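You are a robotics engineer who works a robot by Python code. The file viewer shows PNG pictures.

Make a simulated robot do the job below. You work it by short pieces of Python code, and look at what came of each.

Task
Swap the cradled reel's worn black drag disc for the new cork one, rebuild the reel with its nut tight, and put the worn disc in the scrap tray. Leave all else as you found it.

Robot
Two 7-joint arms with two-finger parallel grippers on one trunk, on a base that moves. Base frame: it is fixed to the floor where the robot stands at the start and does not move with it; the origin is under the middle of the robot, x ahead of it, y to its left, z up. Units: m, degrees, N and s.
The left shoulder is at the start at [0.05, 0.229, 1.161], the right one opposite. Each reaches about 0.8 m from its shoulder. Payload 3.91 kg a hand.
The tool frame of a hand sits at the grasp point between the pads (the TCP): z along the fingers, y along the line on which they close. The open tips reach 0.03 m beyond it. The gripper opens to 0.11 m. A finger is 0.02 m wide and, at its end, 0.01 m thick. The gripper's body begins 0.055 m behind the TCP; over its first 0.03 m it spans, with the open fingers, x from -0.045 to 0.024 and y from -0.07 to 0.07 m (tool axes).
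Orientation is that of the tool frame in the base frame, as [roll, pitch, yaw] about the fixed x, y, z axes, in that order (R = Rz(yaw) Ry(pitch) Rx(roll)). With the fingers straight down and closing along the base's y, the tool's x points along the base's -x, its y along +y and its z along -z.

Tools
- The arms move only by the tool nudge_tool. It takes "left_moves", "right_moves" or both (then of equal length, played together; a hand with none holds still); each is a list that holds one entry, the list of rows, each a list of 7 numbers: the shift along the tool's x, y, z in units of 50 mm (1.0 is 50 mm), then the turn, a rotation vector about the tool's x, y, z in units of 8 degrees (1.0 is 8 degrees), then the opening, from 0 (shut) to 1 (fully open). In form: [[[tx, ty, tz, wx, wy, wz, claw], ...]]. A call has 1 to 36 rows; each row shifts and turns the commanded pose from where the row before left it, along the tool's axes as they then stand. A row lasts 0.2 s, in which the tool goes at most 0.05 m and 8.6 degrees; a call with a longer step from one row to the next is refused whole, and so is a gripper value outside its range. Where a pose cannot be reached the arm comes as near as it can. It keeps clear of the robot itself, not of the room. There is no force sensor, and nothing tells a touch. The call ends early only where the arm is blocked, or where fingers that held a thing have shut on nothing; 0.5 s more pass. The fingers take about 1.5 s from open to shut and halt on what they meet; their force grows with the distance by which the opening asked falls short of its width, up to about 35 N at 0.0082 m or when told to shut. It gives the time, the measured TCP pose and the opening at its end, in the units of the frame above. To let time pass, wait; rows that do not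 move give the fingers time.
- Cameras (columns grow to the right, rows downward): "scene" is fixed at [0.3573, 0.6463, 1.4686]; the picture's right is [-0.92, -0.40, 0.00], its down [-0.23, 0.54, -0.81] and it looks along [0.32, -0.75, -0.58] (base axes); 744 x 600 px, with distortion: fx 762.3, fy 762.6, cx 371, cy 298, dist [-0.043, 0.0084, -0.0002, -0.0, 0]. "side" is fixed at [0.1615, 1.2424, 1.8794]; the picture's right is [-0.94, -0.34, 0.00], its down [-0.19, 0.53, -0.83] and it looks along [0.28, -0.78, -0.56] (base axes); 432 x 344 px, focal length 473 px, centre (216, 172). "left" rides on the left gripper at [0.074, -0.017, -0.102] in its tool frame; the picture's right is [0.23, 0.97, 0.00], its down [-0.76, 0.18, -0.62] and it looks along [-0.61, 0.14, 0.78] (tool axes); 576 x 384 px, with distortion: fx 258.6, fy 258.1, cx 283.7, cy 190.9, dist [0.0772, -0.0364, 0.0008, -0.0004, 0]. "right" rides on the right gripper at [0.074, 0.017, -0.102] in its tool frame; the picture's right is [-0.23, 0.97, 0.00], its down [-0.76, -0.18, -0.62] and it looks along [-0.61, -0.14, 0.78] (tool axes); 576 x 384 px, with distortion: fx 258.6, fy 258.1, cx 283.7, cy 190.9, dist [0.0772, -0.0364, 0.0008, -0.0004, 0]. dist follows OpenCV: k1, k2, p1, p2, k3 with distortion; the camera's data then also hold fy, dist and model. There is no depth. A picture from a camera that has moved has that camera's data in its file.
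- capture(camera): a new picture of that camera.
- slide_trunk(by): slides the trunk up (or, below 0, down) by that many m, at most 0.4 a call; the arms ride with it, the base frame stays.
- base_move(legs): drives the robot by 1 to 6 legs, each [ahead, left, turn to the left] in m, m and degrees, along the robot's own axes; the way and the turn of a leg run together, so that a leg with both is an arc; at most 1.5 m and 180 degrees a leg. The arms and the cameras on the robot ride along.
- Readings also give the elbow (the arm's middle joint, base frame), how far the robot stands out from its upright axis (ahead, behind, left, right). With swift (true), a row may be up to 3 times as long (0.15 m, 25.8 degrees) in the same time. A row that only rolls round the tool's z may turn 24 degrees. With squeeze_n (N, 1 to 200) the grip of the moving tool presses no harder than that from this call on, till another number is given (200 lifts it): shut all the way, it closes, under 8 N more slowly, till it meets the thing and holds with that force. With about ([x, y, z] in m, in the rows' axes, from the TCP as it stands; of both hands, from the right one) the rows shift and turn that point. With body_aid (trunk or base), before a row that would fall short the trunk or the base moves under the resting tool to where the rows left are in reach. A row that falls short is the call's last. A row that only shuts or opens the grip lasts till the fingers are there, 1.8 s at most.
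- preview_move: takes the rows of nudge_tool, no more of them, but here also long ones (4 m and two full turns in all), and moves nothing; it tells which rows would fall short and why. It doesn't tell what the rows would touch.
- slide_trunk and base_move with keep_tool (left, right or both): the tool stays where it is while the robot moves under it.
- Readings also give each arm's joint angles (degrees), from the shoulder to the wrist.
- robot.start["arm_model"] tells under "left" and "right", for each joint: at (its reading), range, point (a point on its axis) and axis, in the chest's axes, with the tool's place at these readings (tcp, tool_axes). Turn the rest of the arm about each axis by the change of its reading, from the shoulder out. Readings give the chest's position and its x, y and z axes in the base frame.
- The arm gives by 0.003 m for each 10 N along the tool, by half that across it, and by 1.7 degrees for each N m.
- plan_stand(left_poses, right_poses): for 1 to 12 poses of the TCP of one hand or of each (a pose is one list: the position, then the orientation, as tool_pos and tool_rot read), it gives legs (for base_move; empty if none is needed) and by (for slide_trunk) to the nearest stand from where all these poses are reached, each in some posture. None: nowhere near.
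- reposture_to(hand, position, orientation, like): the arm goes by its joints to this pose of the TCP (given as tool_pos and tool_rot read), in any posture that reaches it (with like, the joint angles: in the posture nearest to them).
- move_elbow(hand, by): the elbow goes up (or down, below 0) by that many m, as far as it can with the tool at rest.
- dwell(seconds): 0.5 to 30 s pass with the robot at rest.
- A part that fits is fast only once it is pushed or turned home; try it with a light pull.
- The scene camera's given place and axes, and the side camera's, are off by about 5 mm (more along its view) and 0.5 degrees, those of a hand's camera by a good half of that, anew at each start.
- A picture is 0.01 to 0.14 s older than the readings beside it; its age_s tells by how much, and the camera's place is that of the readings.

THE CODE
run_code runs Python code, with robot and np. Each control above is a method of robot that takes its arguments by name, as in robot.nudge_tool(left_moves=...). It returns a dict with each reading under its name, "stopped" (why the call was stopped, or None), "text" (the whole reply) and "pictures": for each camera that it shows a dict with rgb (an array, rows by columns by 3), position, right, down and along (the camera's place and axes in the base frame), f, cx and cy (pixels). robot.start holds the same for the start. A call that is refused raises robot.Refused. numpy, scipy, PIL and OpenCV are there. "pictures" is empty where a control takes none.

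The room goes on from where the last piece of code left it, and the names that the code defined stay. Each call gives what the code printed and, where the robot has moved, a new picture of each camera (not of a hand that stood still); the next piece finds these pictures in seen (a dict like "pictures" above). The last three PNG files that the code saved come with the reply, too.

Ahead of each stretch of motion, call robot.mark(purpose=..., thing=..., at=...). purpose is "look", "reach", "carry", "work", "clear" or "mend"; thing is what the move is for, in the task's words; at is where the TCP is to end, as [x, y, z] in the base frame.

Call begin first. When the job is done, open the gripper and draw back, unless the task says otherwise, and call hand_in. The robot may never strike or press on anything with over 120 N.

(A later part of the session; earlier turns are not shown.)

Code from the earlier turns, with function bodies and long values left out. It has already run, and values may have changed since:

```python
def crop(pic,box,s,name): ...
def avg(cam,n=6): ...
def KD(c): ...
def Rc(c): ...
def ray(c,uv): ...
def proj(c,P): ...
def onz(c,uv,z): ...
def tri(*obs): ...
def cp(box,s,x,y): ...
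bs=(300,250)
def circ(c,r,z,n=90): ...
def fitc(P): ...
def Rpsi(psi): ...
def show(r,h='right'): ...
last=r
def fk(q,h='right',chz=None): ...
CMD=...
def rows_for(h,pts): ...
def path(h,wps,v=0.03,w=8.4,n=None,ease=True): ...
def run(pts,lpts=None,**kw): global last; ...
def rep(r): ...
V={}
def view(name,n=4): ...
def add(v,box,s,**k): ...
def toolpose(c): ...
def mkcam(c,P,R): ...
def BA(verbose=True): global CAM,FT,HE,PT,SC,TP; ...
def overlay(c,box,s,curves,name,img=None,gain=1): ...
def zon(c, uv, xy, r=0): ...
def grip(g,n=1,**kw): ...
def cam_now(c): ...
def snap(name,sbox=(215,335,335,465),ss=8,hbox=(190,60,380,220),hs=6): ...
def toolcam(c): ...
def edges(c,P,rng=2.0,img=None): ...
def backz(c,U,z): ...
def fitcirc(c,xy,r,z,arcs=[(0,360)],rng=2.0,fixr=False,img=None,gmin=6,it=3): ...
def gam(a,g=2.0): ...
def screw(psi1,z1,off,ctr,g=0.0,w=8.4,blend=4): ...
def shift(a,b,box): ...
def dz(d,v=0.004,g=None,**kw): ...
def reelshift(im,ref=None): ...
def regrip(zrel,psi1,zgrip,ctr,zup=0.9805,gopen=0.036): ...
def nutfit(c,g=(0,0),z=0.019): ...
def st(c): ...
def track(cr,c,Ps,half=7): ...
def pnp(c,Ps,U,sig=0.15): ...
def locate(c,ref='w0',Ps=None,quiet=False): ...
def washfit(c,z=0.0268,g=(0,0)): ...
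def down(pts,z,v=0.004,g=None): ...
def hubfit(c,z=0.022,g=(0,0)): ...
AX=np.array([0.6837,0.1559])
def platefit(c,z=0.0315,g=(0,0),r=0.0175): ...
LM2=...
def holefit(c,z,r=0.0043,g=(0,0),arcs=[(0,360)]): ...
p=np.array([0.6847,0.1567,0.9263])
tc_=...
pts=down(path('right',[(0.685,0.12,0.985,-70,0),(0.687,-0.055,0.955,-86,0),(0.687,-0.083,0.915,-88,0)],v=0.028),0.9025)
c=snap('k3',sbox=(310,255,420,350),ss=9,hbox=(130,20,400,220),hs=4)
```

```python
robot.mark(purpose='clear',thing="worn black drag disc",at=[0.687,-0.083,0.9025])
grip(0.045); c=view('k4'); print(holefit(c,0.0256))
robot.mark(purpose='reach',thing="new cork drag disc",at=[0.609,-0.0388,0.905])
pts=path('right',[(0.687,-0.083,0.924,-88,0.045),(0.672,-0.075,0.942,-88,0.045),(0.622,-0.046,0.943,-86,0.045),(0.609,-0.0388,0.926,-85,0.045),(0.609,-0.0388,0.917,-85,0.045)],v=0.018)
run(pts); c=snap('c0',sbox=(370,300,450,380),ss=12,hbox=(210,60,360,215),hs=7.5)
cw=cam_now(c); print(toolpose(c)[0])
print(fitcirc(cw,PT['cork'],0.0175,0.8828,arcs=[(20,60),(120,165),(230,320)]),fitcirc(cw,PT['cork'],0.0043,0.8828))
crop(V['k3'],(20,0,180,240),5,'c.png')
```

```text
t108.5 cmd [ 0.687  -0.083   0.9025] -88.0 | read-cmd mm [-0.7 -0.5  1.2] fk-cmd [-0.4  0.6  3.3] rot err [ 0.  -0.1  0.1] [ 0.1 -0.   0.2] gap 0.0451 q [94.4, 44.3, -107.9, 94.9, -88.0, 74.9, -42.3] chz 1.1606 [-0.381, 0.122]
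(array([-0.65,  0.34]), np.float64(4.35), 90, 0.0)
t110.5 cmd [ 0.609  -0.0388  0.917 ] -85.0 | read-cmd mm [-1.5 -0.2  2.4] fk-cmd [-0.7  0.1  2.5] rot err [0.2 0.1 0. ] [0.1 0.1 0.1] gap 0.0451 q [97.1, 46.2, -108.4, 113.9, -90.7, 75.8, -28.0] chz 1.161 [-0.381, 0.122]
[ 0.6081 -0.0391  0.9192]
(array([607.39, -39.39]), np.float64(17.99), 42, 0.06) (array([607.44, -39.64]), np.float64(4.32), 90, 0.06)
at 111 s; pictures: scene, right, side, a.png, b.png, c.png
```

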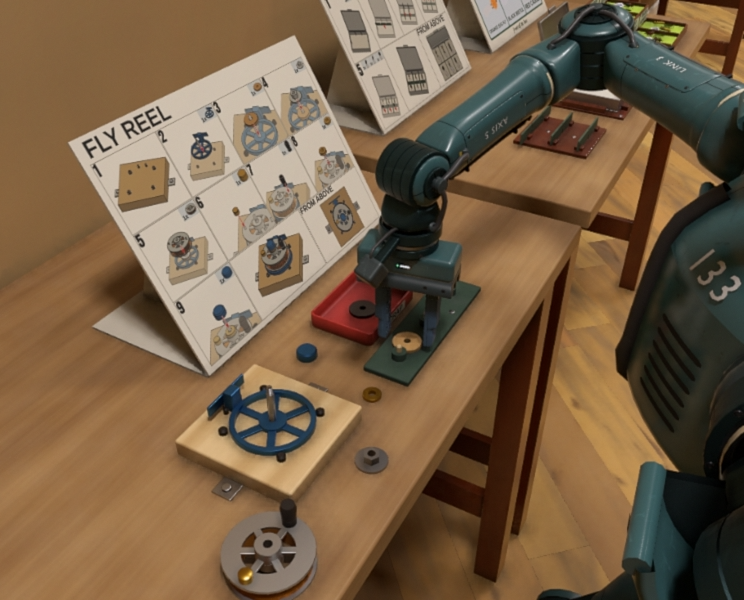

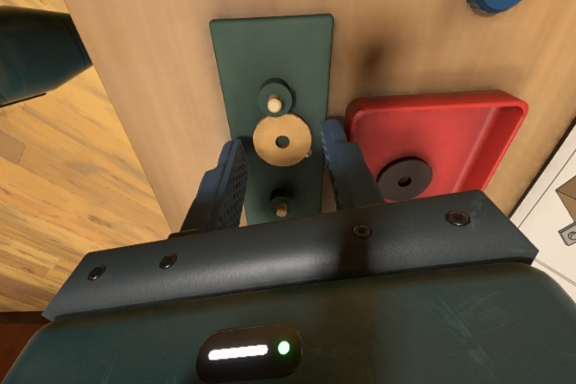

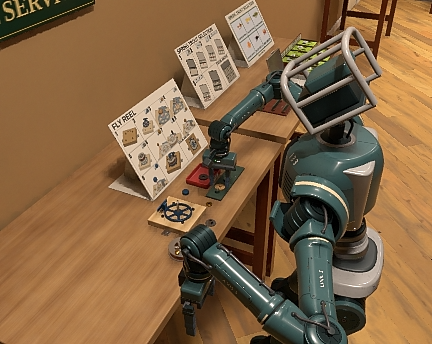

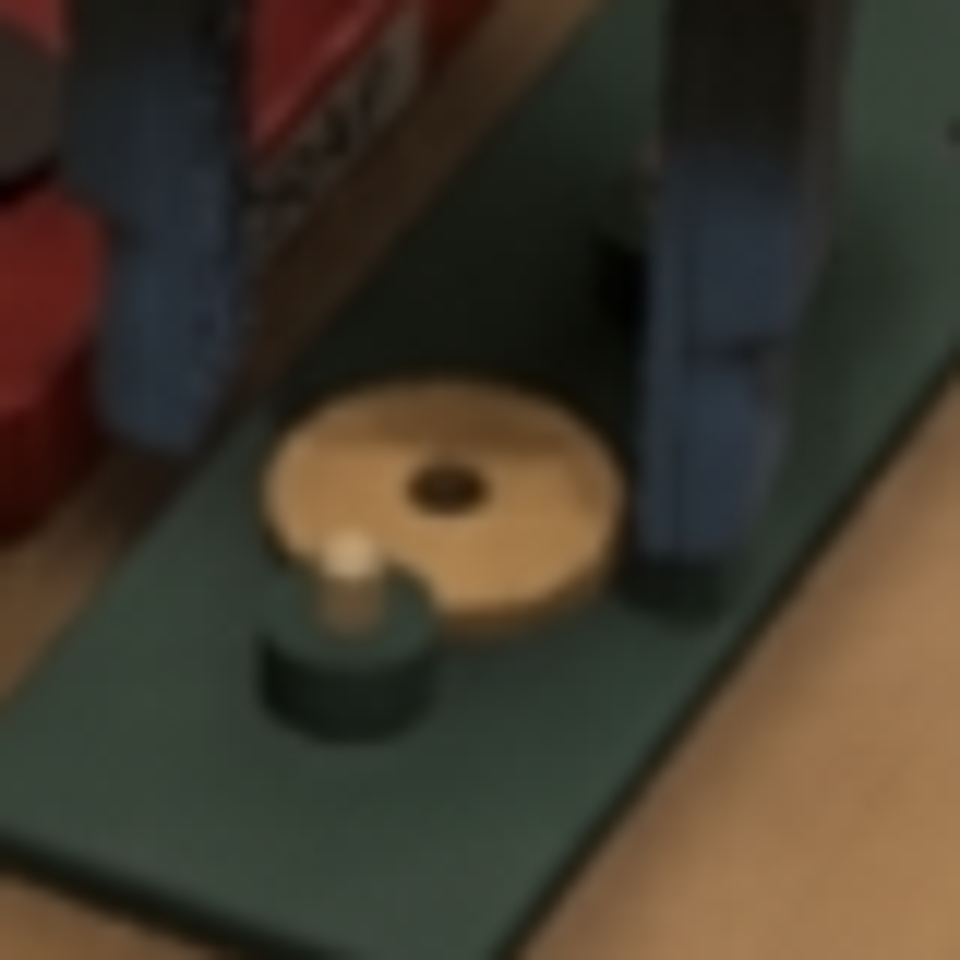

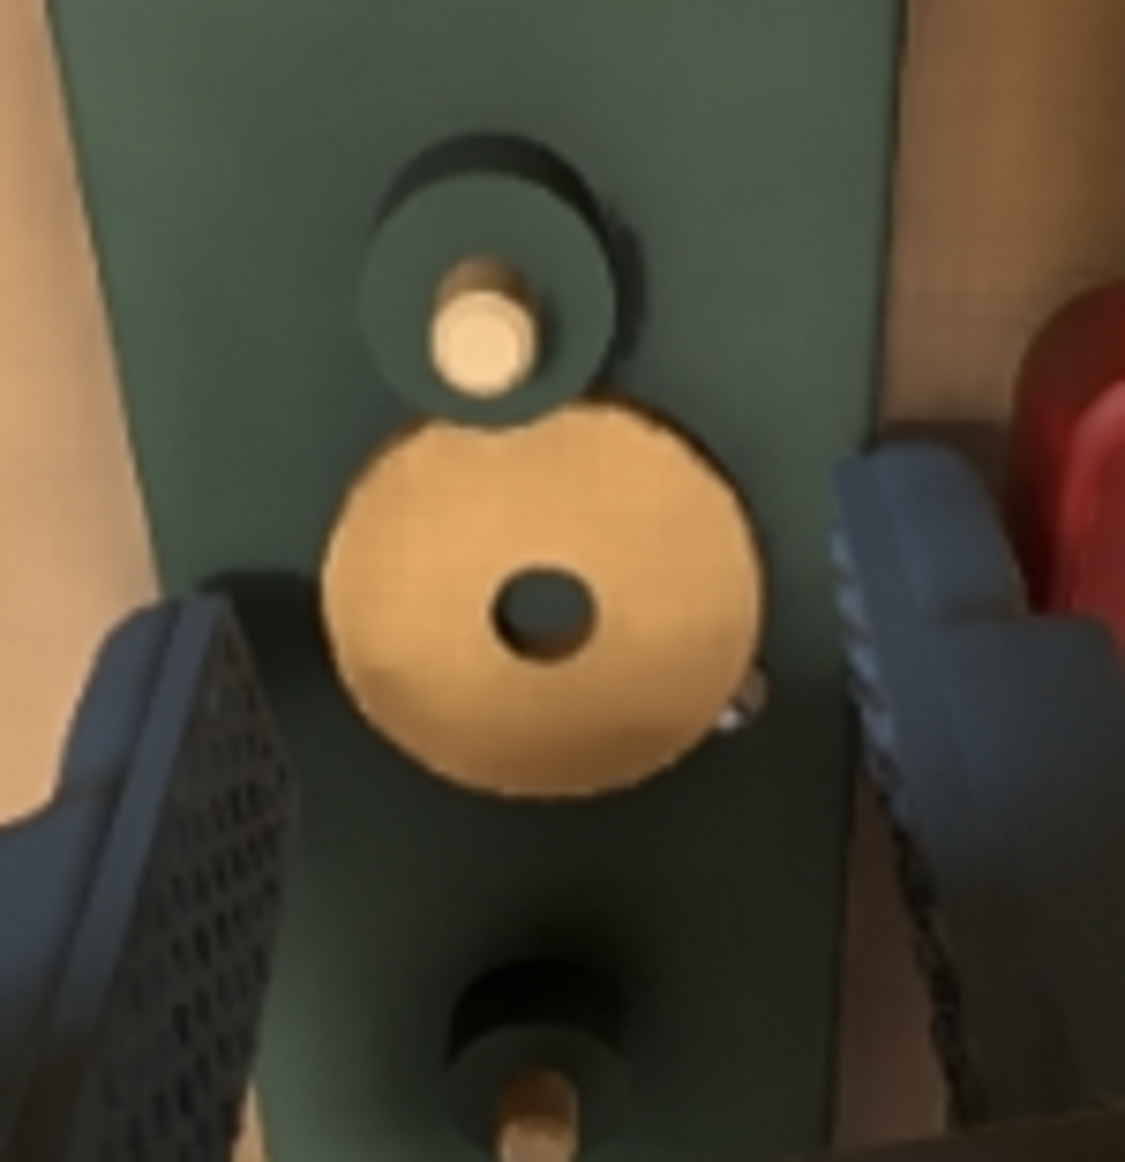

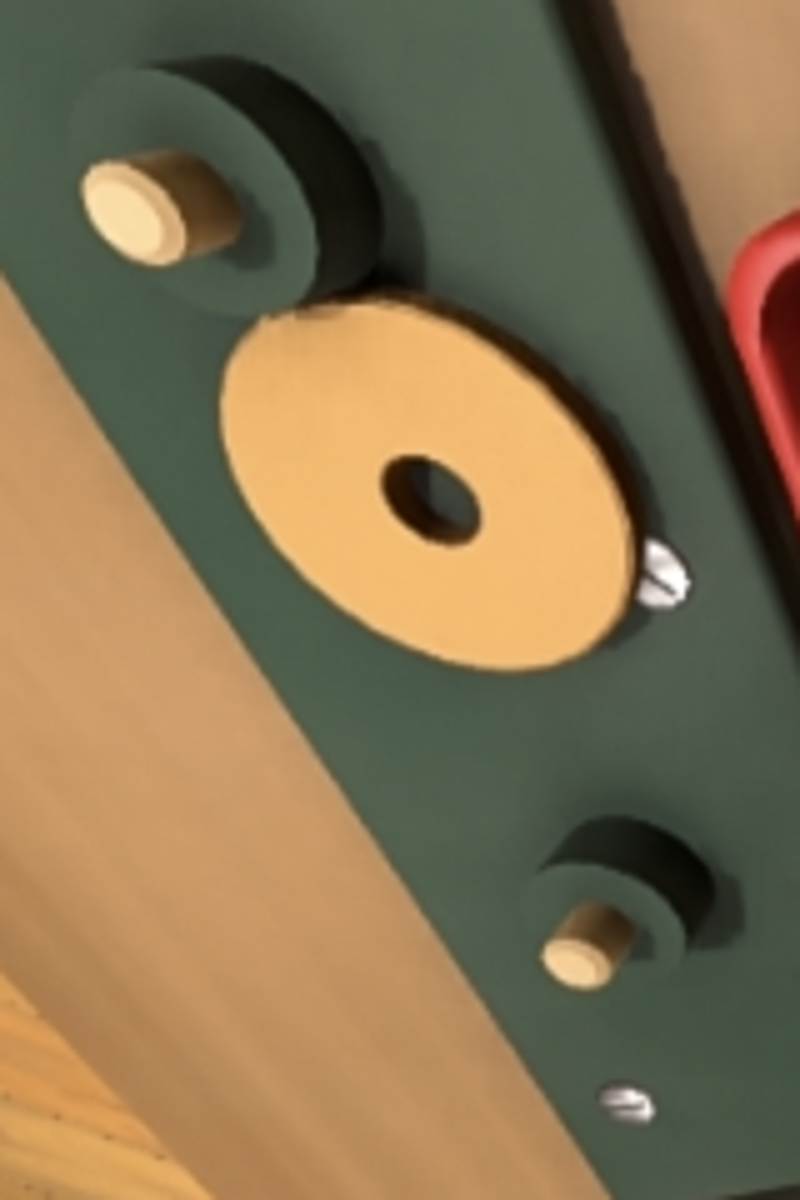

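```python
CAM['c0']=cam_now(V['c0'])
LM3=np.array([onz(CAM['c0'],u,z) for u,z in [((209.5,20),0.877),((334,14),0.877),(cp((210,60),7.5,483,346),0.8949),(cp((210,60),7.5,537,1150),0.8949),((404.5,181.5),0.879)]])
robot.mark(purpose='reach',thing="new cork drag disc",at=[0.6083,-0.0393,0.9058])
run(path('right',[(0.6083,-0.0393,0.9058,-85,0.045)],v=0.004)); c=view('c1'); P,R,cw=locate(c,'c0',LM3)
zc=P[2]-0.8828; print(zc,holefit(c,zc),holefit(c,zc,r=0.018,arcs=[(-70,-35),(35,70),(135,225)]))
```

```text
t111.4 cmd [ 0.6083 -0.0393  0.9058] -85.0 | read-cmd mm [-0.1 -1.3  2.7] fk-cmd [ 0.1 -0.6  3.7] rot err [ 0.2  0.1 -0.1] [ 0.2  0.1 -0.1] gap 0.0451 q [95.9, 46.2, -108.9, 113.6, -92.0, 74.8, -27.8] chz 1.161 [-0.381, 0.122]
located [607.65 -40.01 908.69] minus cmd [-0.65 -0.71  2.89] tilt [ 0.23  0.04 -0.03] res [-0.21  0.08  0.09  0.03 -0.03  0.06 -0.02 -1.09  0.16  0.13]
0.025889699432334323 (array([ 0.41, -0.15]), np.float64(4.32), 90, 0.06) (array([ 0.71, -0.13]), np.float64(17.91), 37, 0.07)
at 111 s; pictures: scene, right, side
```

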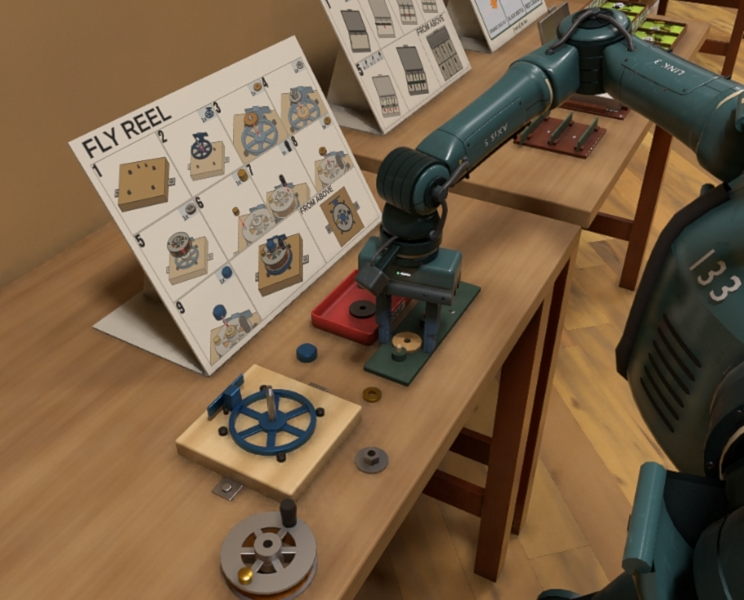

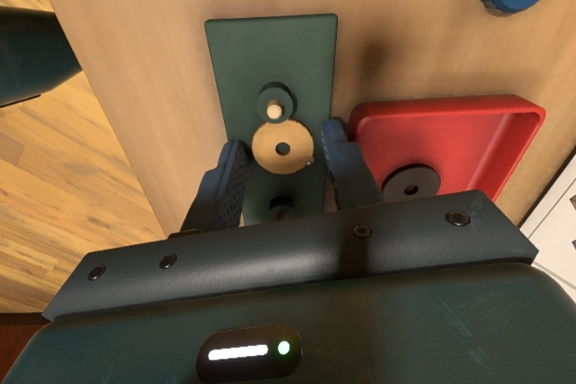

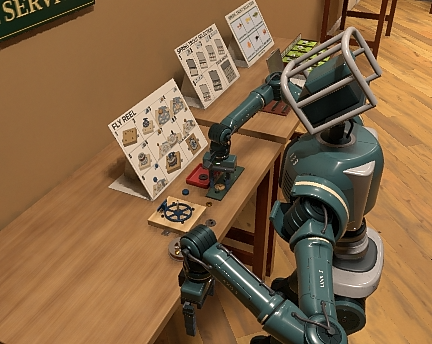

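```python
grip(0.0,2,squeeze_n=15); c=view('c2'); print(holefit(c,0.0259),holefit(c,0.0259,r=0.018,arcs=[(-70,-35),(35,70),(135,225)]))
assert 0.033<last['right_finger_gap']<0.037
robot.mark(purpose='carry',thing="new cork drag disc",at=[0.6848,0.1563,0.927])
p0=CMD['right']['p']
pts=[(p0+[0,-0.0015,0.002],-85,0),(p0+[0,-0.003,0.008],-85,0)]
sv=dict(CMD['right']); CMD['right']=dict(p=pts[-1][0],psi=-85,g=0)
pts+=path('right',[(0.6088,-0.042,0.935,-85,0),(0.635,0.03,0.975,-79,0),(0.678,0.14,0.99,-68,0),(0.6848,0.1563,0.985,-67.2,0)],v=0.025); CMD['right']=sv
pts=down(pts,0.9772)
run(pts); c=snap('c3',sbox=(235,350,310,450),ss=11,hbox=(220,60,345,185),hs=9); P,R,cw=locate(c,'d1',LM2)
h=holefit(c,0.0259); print(h,holefit(c,0.0259,r=0.018,arcs=[(-55,55),(135,225)]))
print('hole world',P+R.apply([h[0][0]*1e-3,h[0][1]*1e-3,0.0306]))
```

```text
t112.8 cmd [ 0.6083 -0.0393  0.9058] -85.0 | read-cmd mm [-0.1 -1.3  2.7] fk-cmd [ 0.1 -0.6  3.7] rot err [0.2 0.1 0. ] [ 0.2  0.1 -0. ] gap 0.0347 q [95.9, 46.2, -108.9, 113.6, -92.0, 74.8, -27.9] chz 1.161 [-0.381, 0.122]
(array([ 0.25, -0.08]), np.float64(4.33), 90, 0.06) (array([ 0.58, -0.08]), np.float64(17.97), 37, 0.08)
t115.9 cmd [0.6848 0.1563 0.9772] -67.2 | read-cmd mm [-1.8  0.6  2.2] fk-cmd [-1.5 -0.5  3.4] rot err [-0.1 -0.1  0.1] [-0.   0.   0.1] gap 0.0347 q [98.1, 8.5, -99.6, 78.3, -80.4, 83.5, -44.2] chz 1.1604 [-0.381, 0.122]
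located [683.75 155.83 979.42] minus cmd [-1.05 -0.47  2.22] tilt [-0.02 -0.12  0.02] res [-0.1   0.05 -0.09 -0.16  0.02 -0.08  0.15  0.24  0.08 -0.08]
(array([ 0.23, -0.08]), np.float64(4.33), 90, 0.06) (array([ 0.67, -0.06]), np.float64(17.85), 49, 0.05)
hole world [0.6836 0.156  0.9488]
at 116 s; pictures: scene, right, side, a.png, b.png
```

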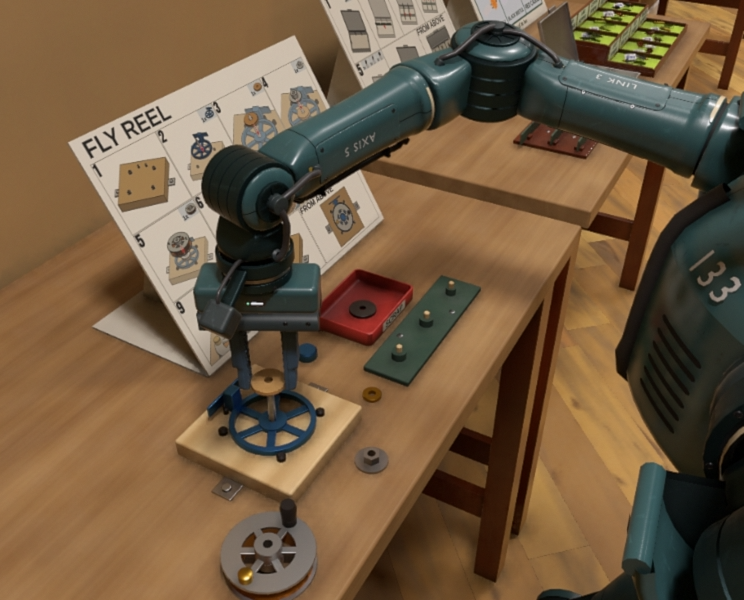

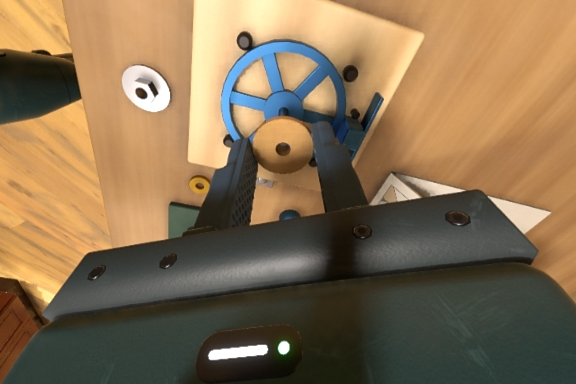

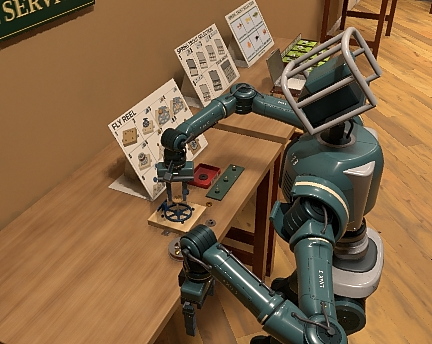

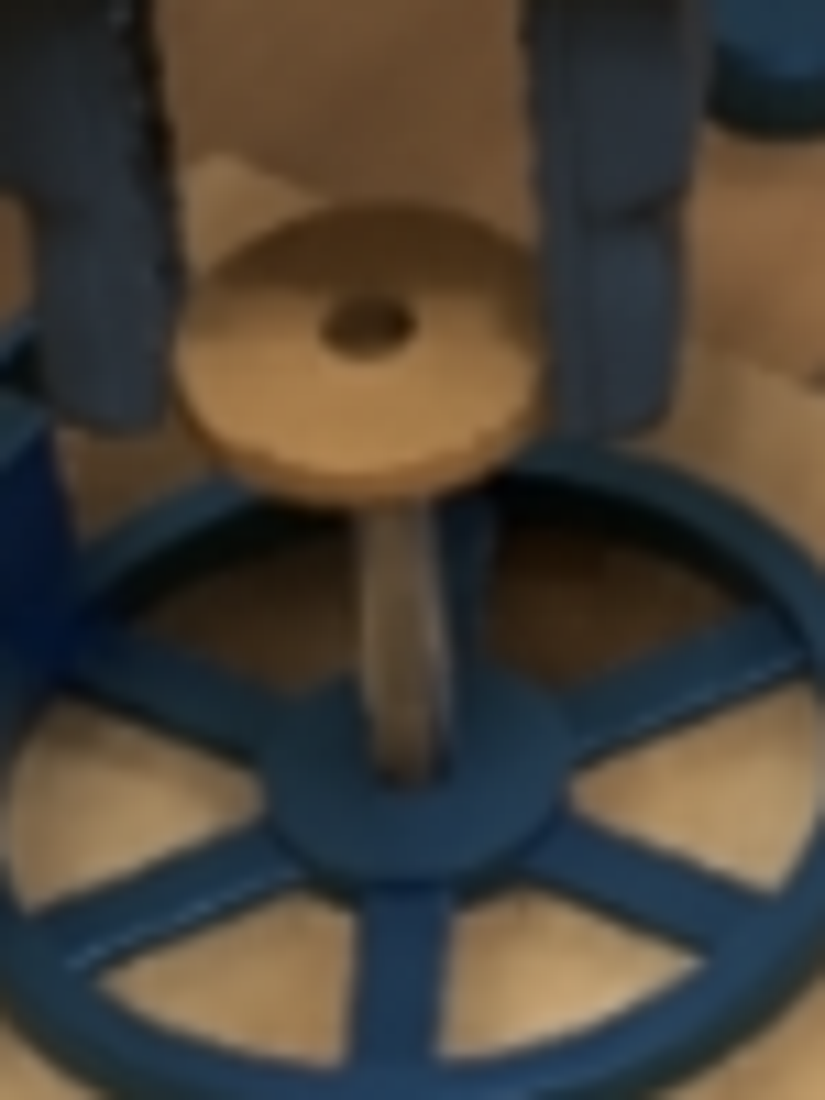

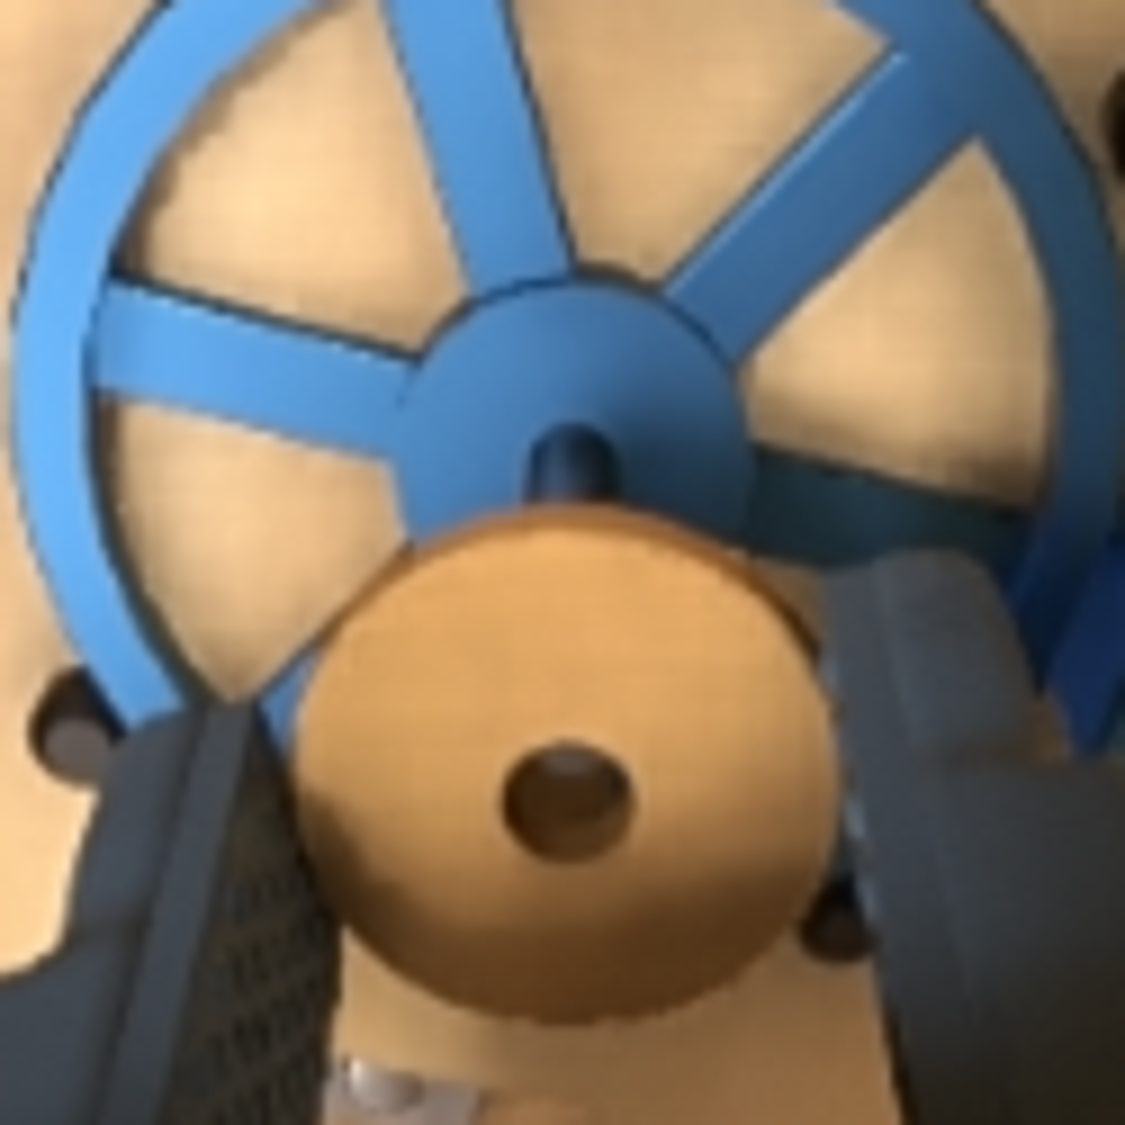

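```python
dz(-0.020,v=0.003); c=view('c4'); P,R,cw=locate(c,'d1',LM2); h=holefit(c,0.0259,r=0.018,arcs=[(-55,55),(135,165),(195,225)]); print(h)
assert abs(h[0][0]-0.6)<0.7 and P[2]-c['cmd']['p'][2]<0.0035
run(down(path('right',[(0.6848,0.1563,0.932,-67.2,0)],v=0.006),0.9252,v=0.0025))
c=snap('c5',sbox=(235,375,310,450),ss=13,hbox=(220,75,345,200),hs=9); P,R,cw=locate(c,'d1',LM2)
print(holefit(c,0.0259,r=0.018,arcs=[(-55,55),(135,165),(195,225)]),holefit(c,0.0259,arcs=[(-80,80)]))
```

```text
t117.6 cmd [0.6848 0.1563 0.9572] -67.2 | read-cmd mm [-1.  -0.2  3. ] fk-cmd [-1.  -0.7  3.9] rot err [-0.   0.  -0.1] [ 0.  -0.1  0. ] gap 0.0347 q [96.3, 8.4, -100.7, 78.3, -81.9, 81.7, -44.0] chz 1.1604 [-0.381, 0.122]
located [683.91 155.43 959.78] minus cmd [-0.89 -0.87  2.58] tilt [ 0.05 -0.08 -0.02] res [-0.04  0.02 -0.12 -0.01 -0.   -0.1   0.12  0.08  0.05 -0.05]
(array([ 0.53, -0.07]), np.float64(18.0), 39, 0.06)
t119.5 cmd [0.6848 0.1563 0.9252] -67.2 | read-cmd mm [-0.9 -0.7  2.9] fk-cmd [-0.2 -0.8  4. ] rot err [ 0.  -0.1 -0.1] [-0.  -0.1 -0. ] gap 0.0347 q [93.3, 7.9, -102.5, 77.5, -84.2, 79.0, -44.0] chz 1.1605 [-0.381, 0.122]
located [684.5  155.78 928.47] minus cmd [-0.3  -0.52  3.27] tilt [ 0.1  -0.19 -0.04] res [-0.1  -0.04 -0.05  0.21  0.05 -0.09  0.09 -0.02  0.08 -0.08]
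(array([ 0.54, -0.07]), np.float64(17.96), 38, 0.05) (array([ 0.14, -0.13]), np.float64(4.54), 40, 0.06)
at 119 s; pictures: scene, right, side, a.png, b.png
```

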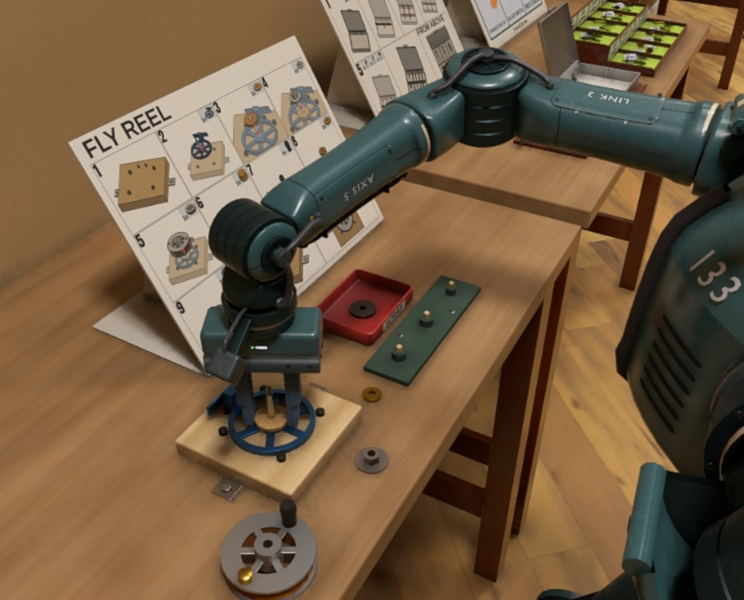

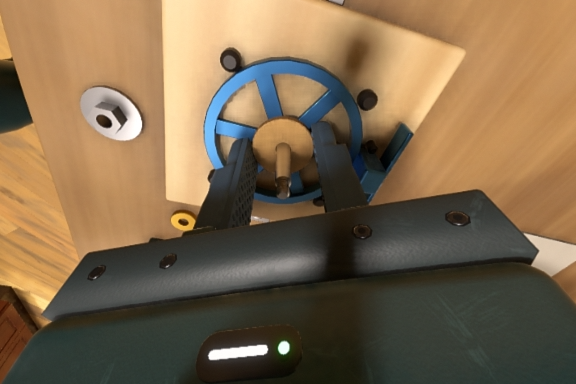

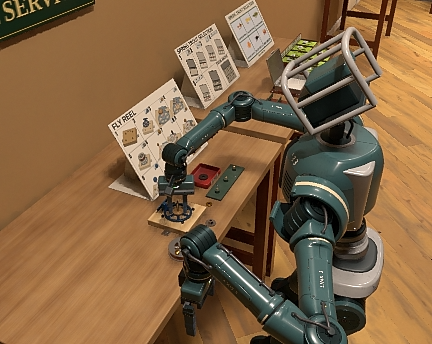

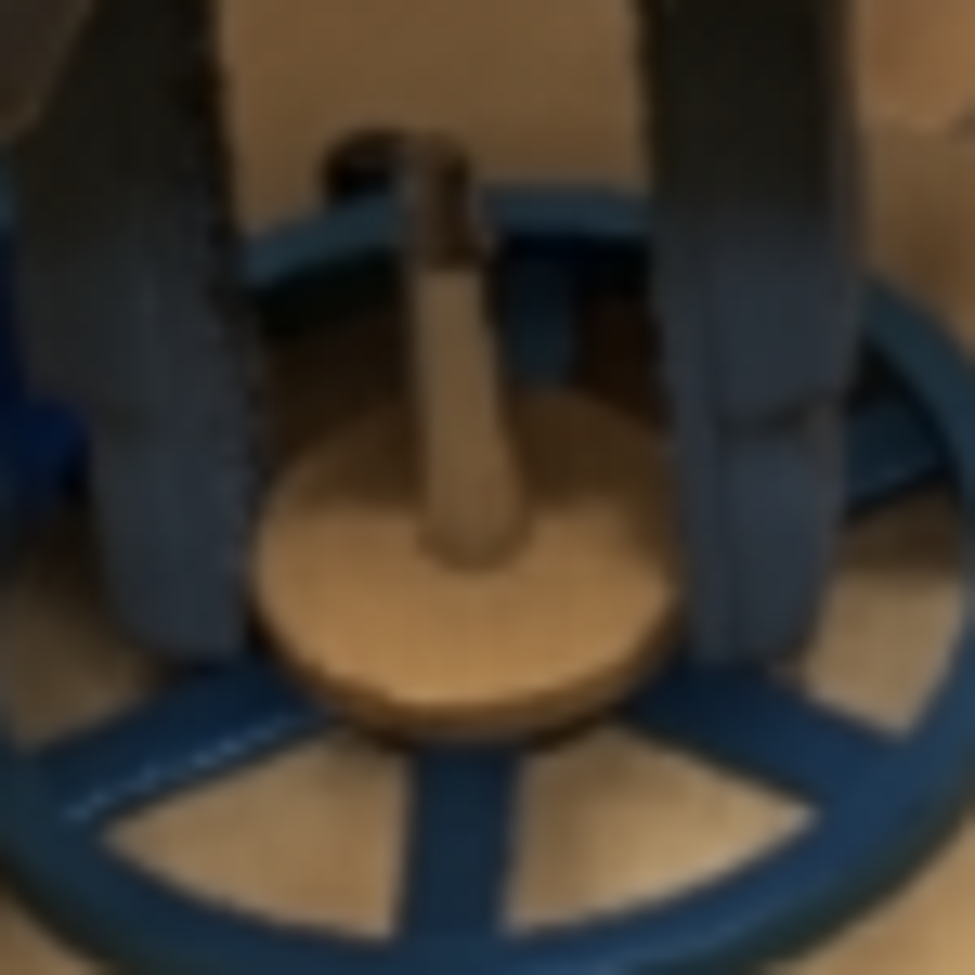

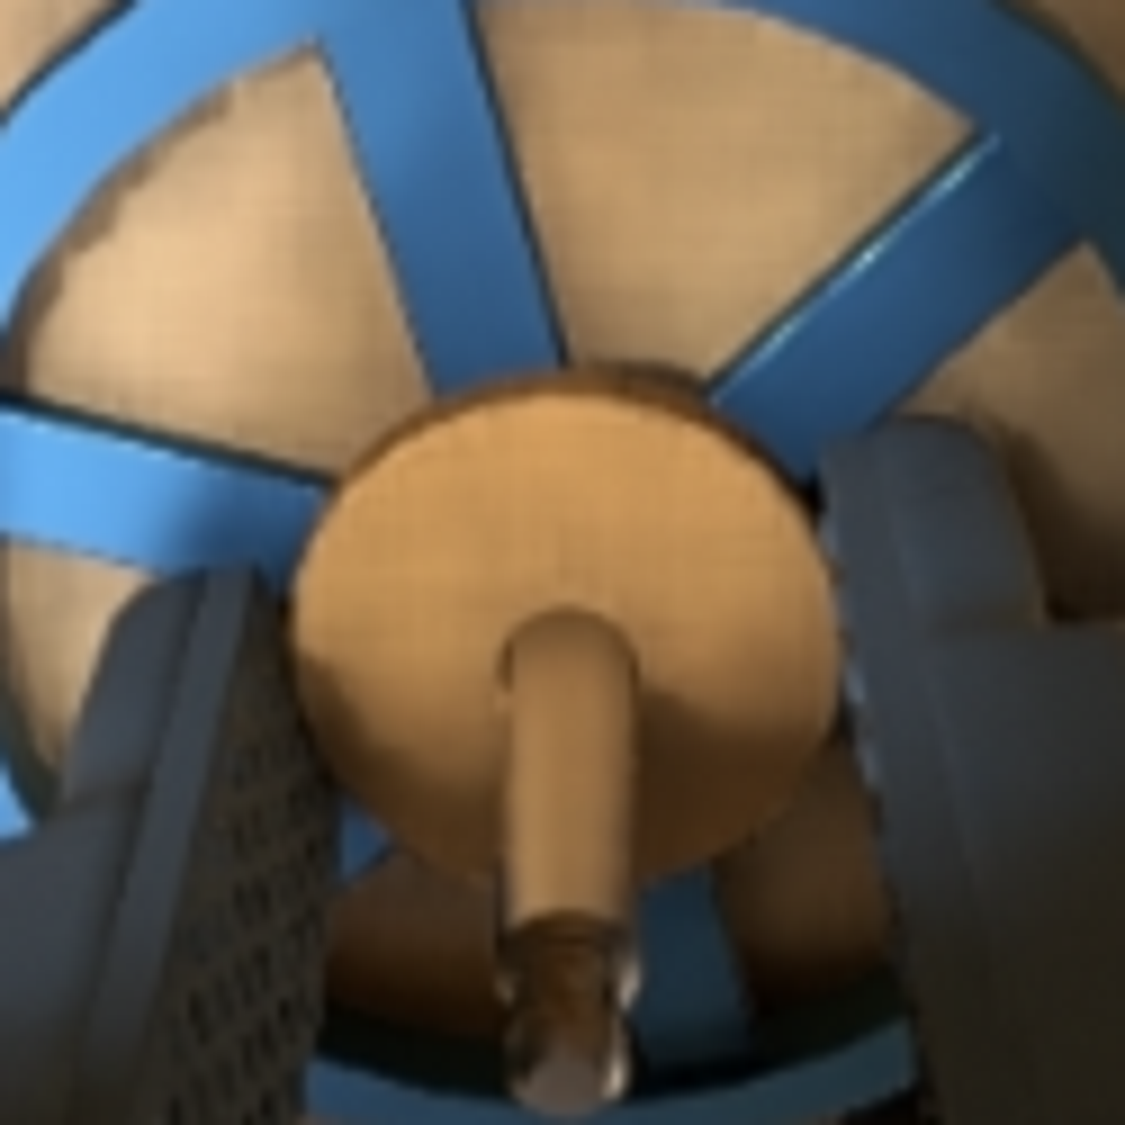

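```python
robot.mark(purpose='clear',thing="new cork drag disc",at=[0.6848,0.1563,0.9252])
grip(0.046); c=view('c6'); P,R,cw=locate(c,'d1',LM2)
def axisfit(cw,g=None):
    g=AX if g is None else g
    print('rim',fitcirc(cw,g,0.0398,0.899,arcs=[(65,105),(125,165),(40,45)]),'cork',fitcirc(cw,g,0.018,0.903,arcs=[(60,170)],fixr=True))
print(holefit(c,0.0259,r=0.018,arcs=[(-55,55),(135,165),(195,225)])); axisfit(cw); axisfit(V['k0']['cw'])
crop(c,(220,75,345,205),9,'c.png')
robot.mark(purpose='reach',thing="reel's silver drag plate",at=[0.577,0.1445,0.902])
pts=down(path('right',[(0.6848,0.1563,0.94,-67.2,0.046),(0.6848,0.1563,0.975,-67.2,0.046),(0.66,0.154,0.986,-67.2,0.04),(0.592,0.146,0.958,-67.2,0.03),(0.577,0.1445,0.917,-67.2,0.028)],v=0.02),0.902,v=0.005)
run(pts); c=snap('e0',sbox=(325,405,405,485),ss=12,hbox=(220,60,345,185),hs=9); print(holefit(c,0.0223),toolpose(c)[0])
```

```text
t120.0 cmd [0.6848 0.1563 0.9252] -67.2 | read-cmd mm [-1.3 -0.1  1.1] fk-cmd [-0.2 -0.6  3.2] rot err [ 0.  -0.1 -0.1] [ 0.  -0.1 -0. ] gap 0.0456 q [93.2, 7.9, -102.5, 77.5, -84.3, 78.9, -44.0] chz 1.1604 [-0.381, 0.122]
located [684.51 155.77 927.23] minus cmd [-0.29 -0.53  2.03] tilt [ 0.02 -0.21  0.05] res [-0.16 -0.33 -0.12  0.17 -0.01 -0.28  0.06  0.11  3.41  0.94]
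(array([-0.18, -0.11]), np.float64(18.13), 37, 0.06)
rim (array([684.61, 156.05]), np.float64(39.69), 25, 0.05) cork (array([684.46, 156.38]), 18.0, 27, 0.06)
rim (array([684.14, 155.62]), np.float64(39.89), 25, 0.05) cork (array([683.16, 155.47]), 18.0, 23, 0.13)
t123.0 cmd [0.577  0.1445 0.902 ] -67.2 | read-cmd mm [-0.2 -0.4  1.9] fk-cmd [-1.1 -0.2  2.4] rot err [0.2 0.1 0. ] [ 0.3  0.2 -0. ] gap 0.0297 q [93.6, 14.1, -106.0, 104.1, -90.1, 74.2, -23.2] chz 1.1613 [-0.381, 0.122]
(array([ 0.22, -0.39]), np.float64(4.25), 90, 0.0) [0.5767 0.1443 0.9045]
at 123 s; pictures: scene, right, side, c.png, a.png, b.png
```

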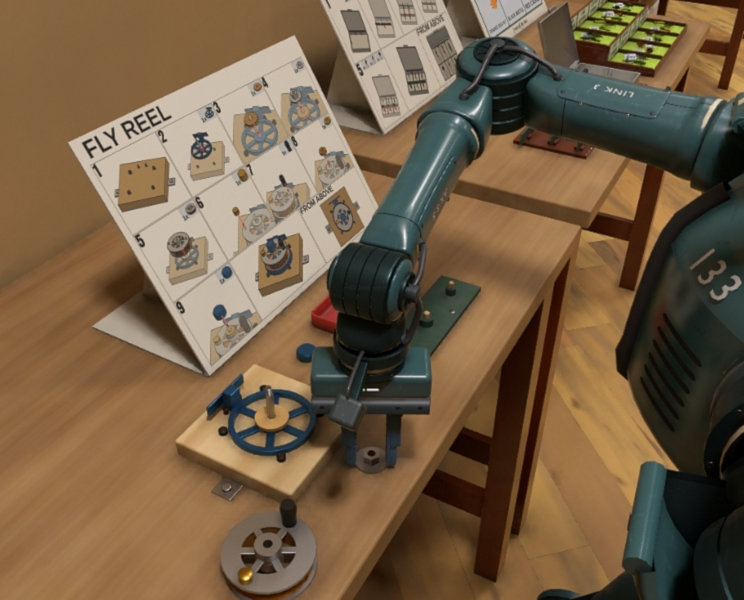

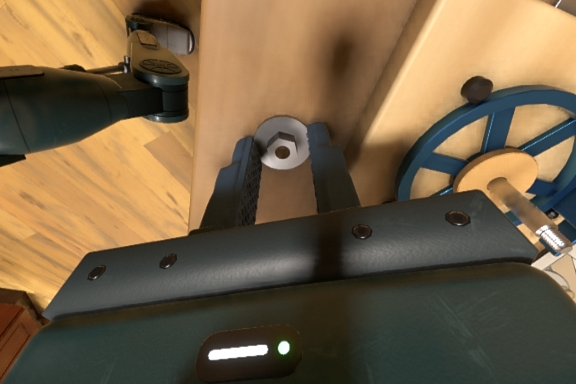

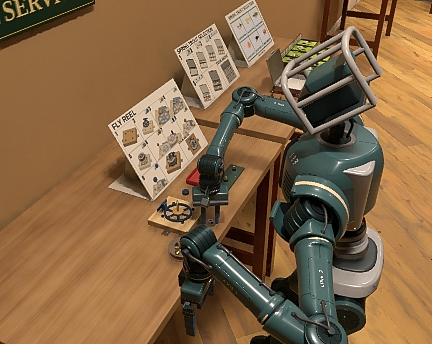

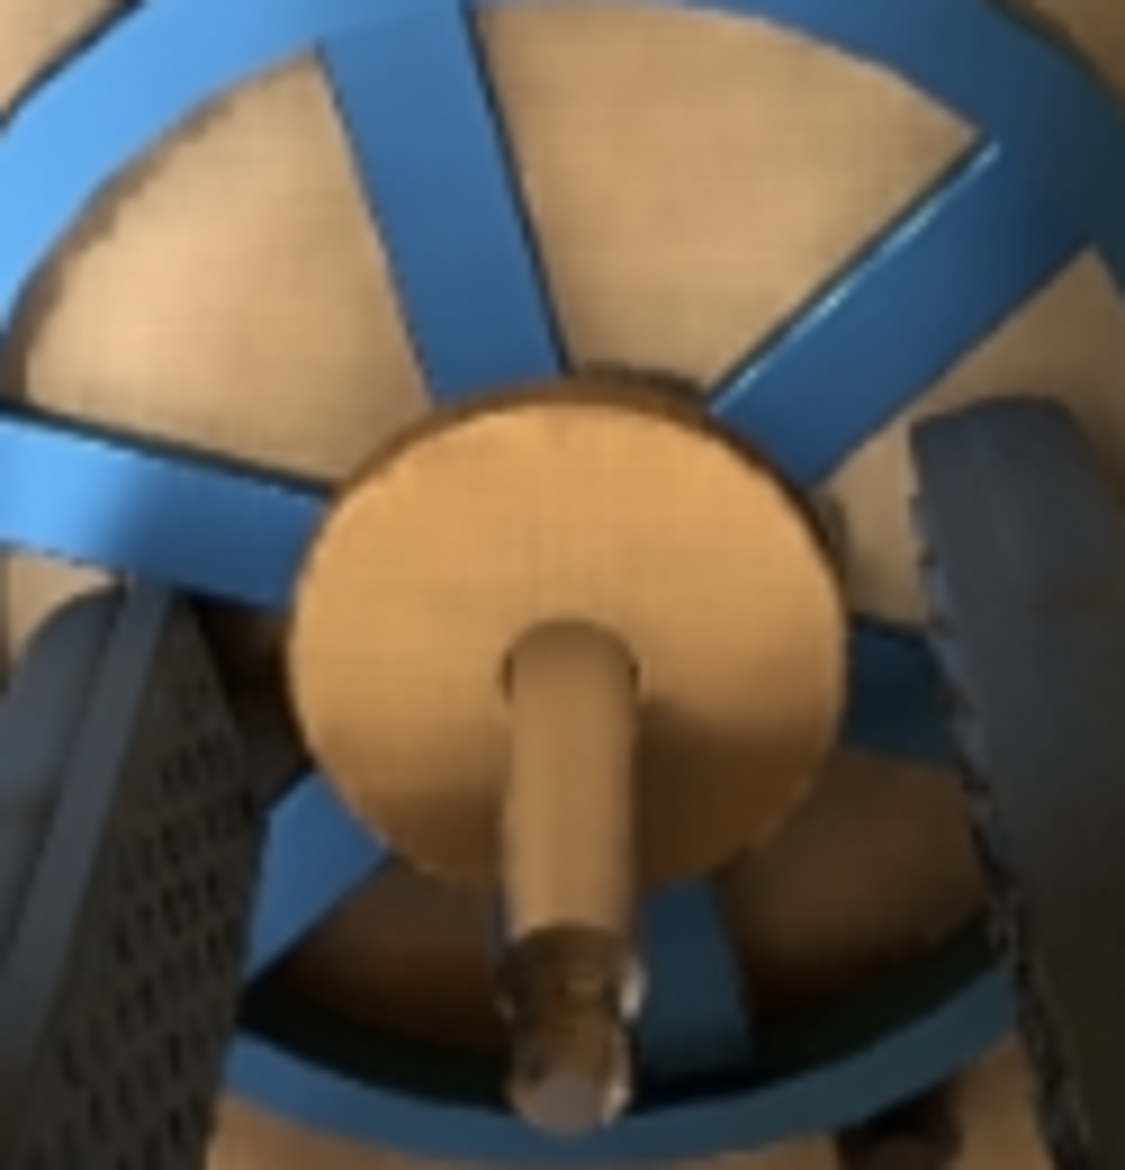

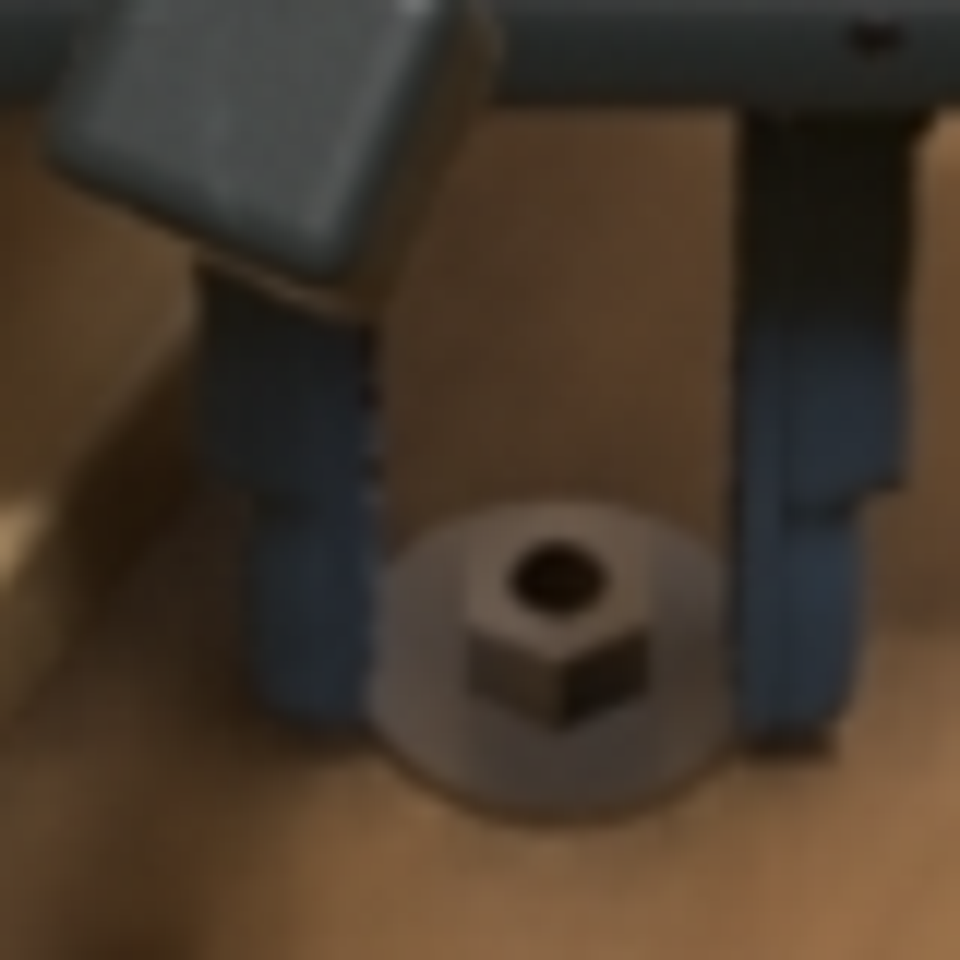

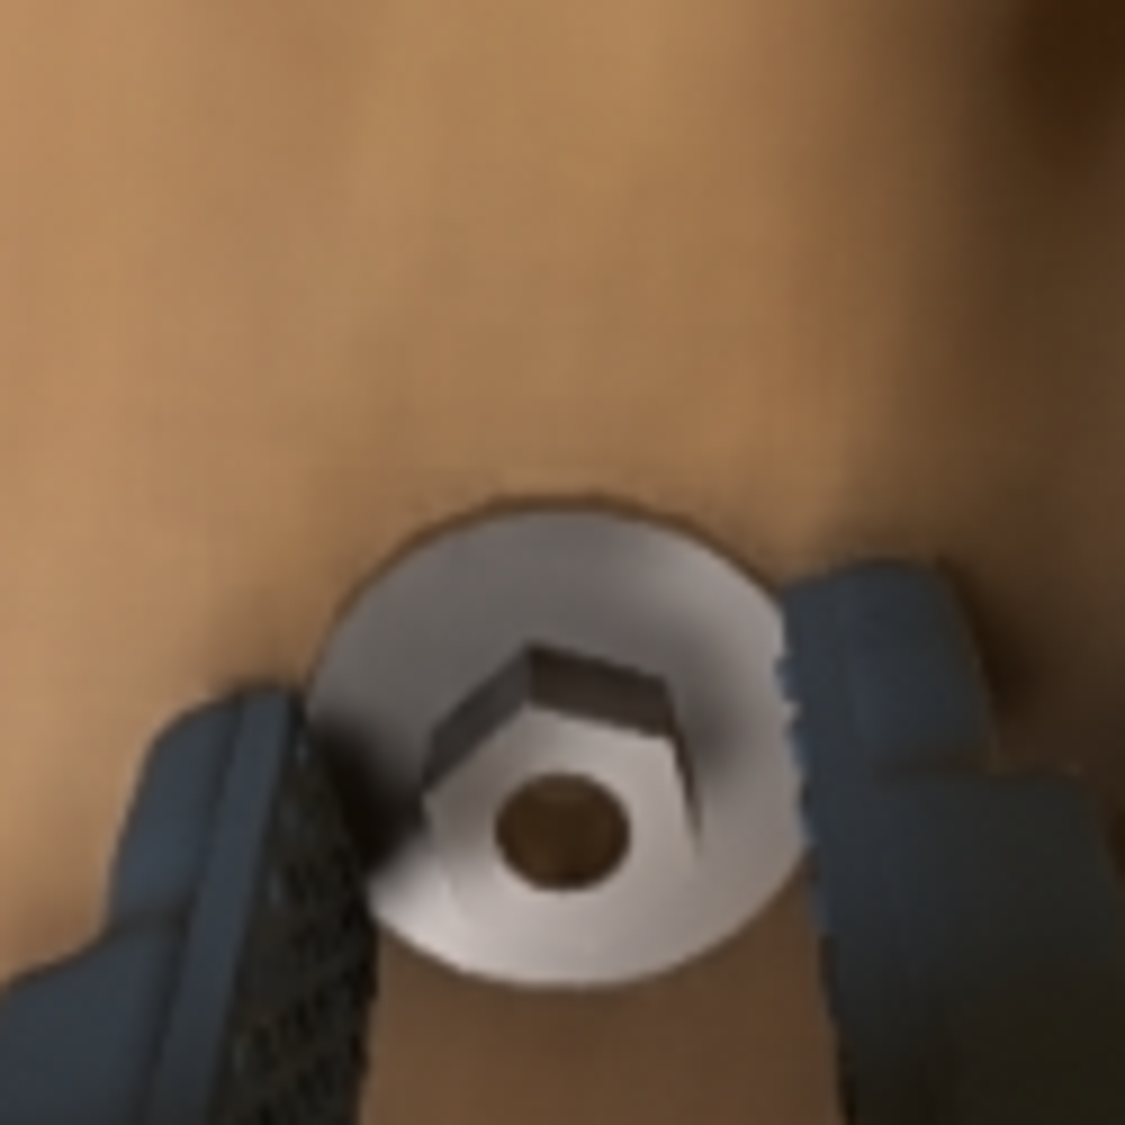

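```python
AX=np.array([0.6843,0.1561])
grip(0.0,2,squeeze_n=20); c=view('e1'); print(holefit(c,0.0223)); assert 0.0145<last['right_finger_gap']<0.0165
robot.mark(purpose='carry',thing="reel's silver drag plate",at=[0.6853,0.1566,0.934])
pts=down(path('right',[(0.577,0.1445,0.925,-67.2,0),(0.595,0.147,0.968,-67.2,0),(0.66,0.154,0.993,-67.2,0),(0.6853,0.1566,0.989,-67.2,0)],v=0.02),0.981)
run(pts); c=snap('e2',sbox=(235,350,310,450),ss=11,hbox=(220,60,345,185),hs=9); P,R,cw=locate(c,'d1',LM2)
h=holefit(c,0.0223,arcs=[(-60,60)]); print(h); axisfit(cw); axisfit(V['d3']['cw'])
print('cork hole',fitcirc(cw,AX,0.0043,0.903,arcs=[(10,210)]))
```

```text
t124.4 cmd [0.577  0.1445 0.902 ] -67.2 | read-cmd mm [-0.1 -0.7  1.7] fk-cmd [-1.1 -0.2  2.4] rot err [0.2 0.1 0. ] [ 0.3  0.2 -0. ] gap 0.0154 q [93.6, 14.1, -106.0, 104.1, -90.1, 74.2, -23.2] chz 1.1613 [-0.381, 0.122]
(array([0.61, 0.11]), np.float64(4.27), 82, 0.06)
t127.0 cmd [0.6853 0.1566 0.981 ] -67.2 | read-cmd mm [-0.4 -0.1  2. ] fk-cmd [-0.3 -0.3  2.3] rot err [ 0.2 -0.  -0. ] [0.2 0.1 0. ] gap 0.0154 q [97.7, 8.5, -98.6, 77.8, -80.8, 84.2, -44.5] chz 1.1613 [-0.381, 0.122]
located [685.33 156.27 983.64] minus cmd [ 0.03 -0.33  2.64] tilt [ 0.28 -0.04  0.04] res [-0.13  0.   -0.14 -0.31 -0.01  0.02  0.2   0.36  0.18 -0.06]
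(array([1.22, 0.12]), np.float64(3.75), 30, 0.04)
rim (array([684.6 , 156.05]), np.float64(39.76), 25, 0.06) cork (array([684.43, 156.26]), 18.0, 27, 0.07)
rim (array([684.19, 155.81]), np.float64(39.78), 25, 0.06) cork (array([683.68, 157.02]), 18.0, 27, 0.08)
cork hole (array([684.28, 156.24]), np.float64(4.47), 44, 0.0)
at 127 s; pictures: scene, right, side, a.png, b.png
```

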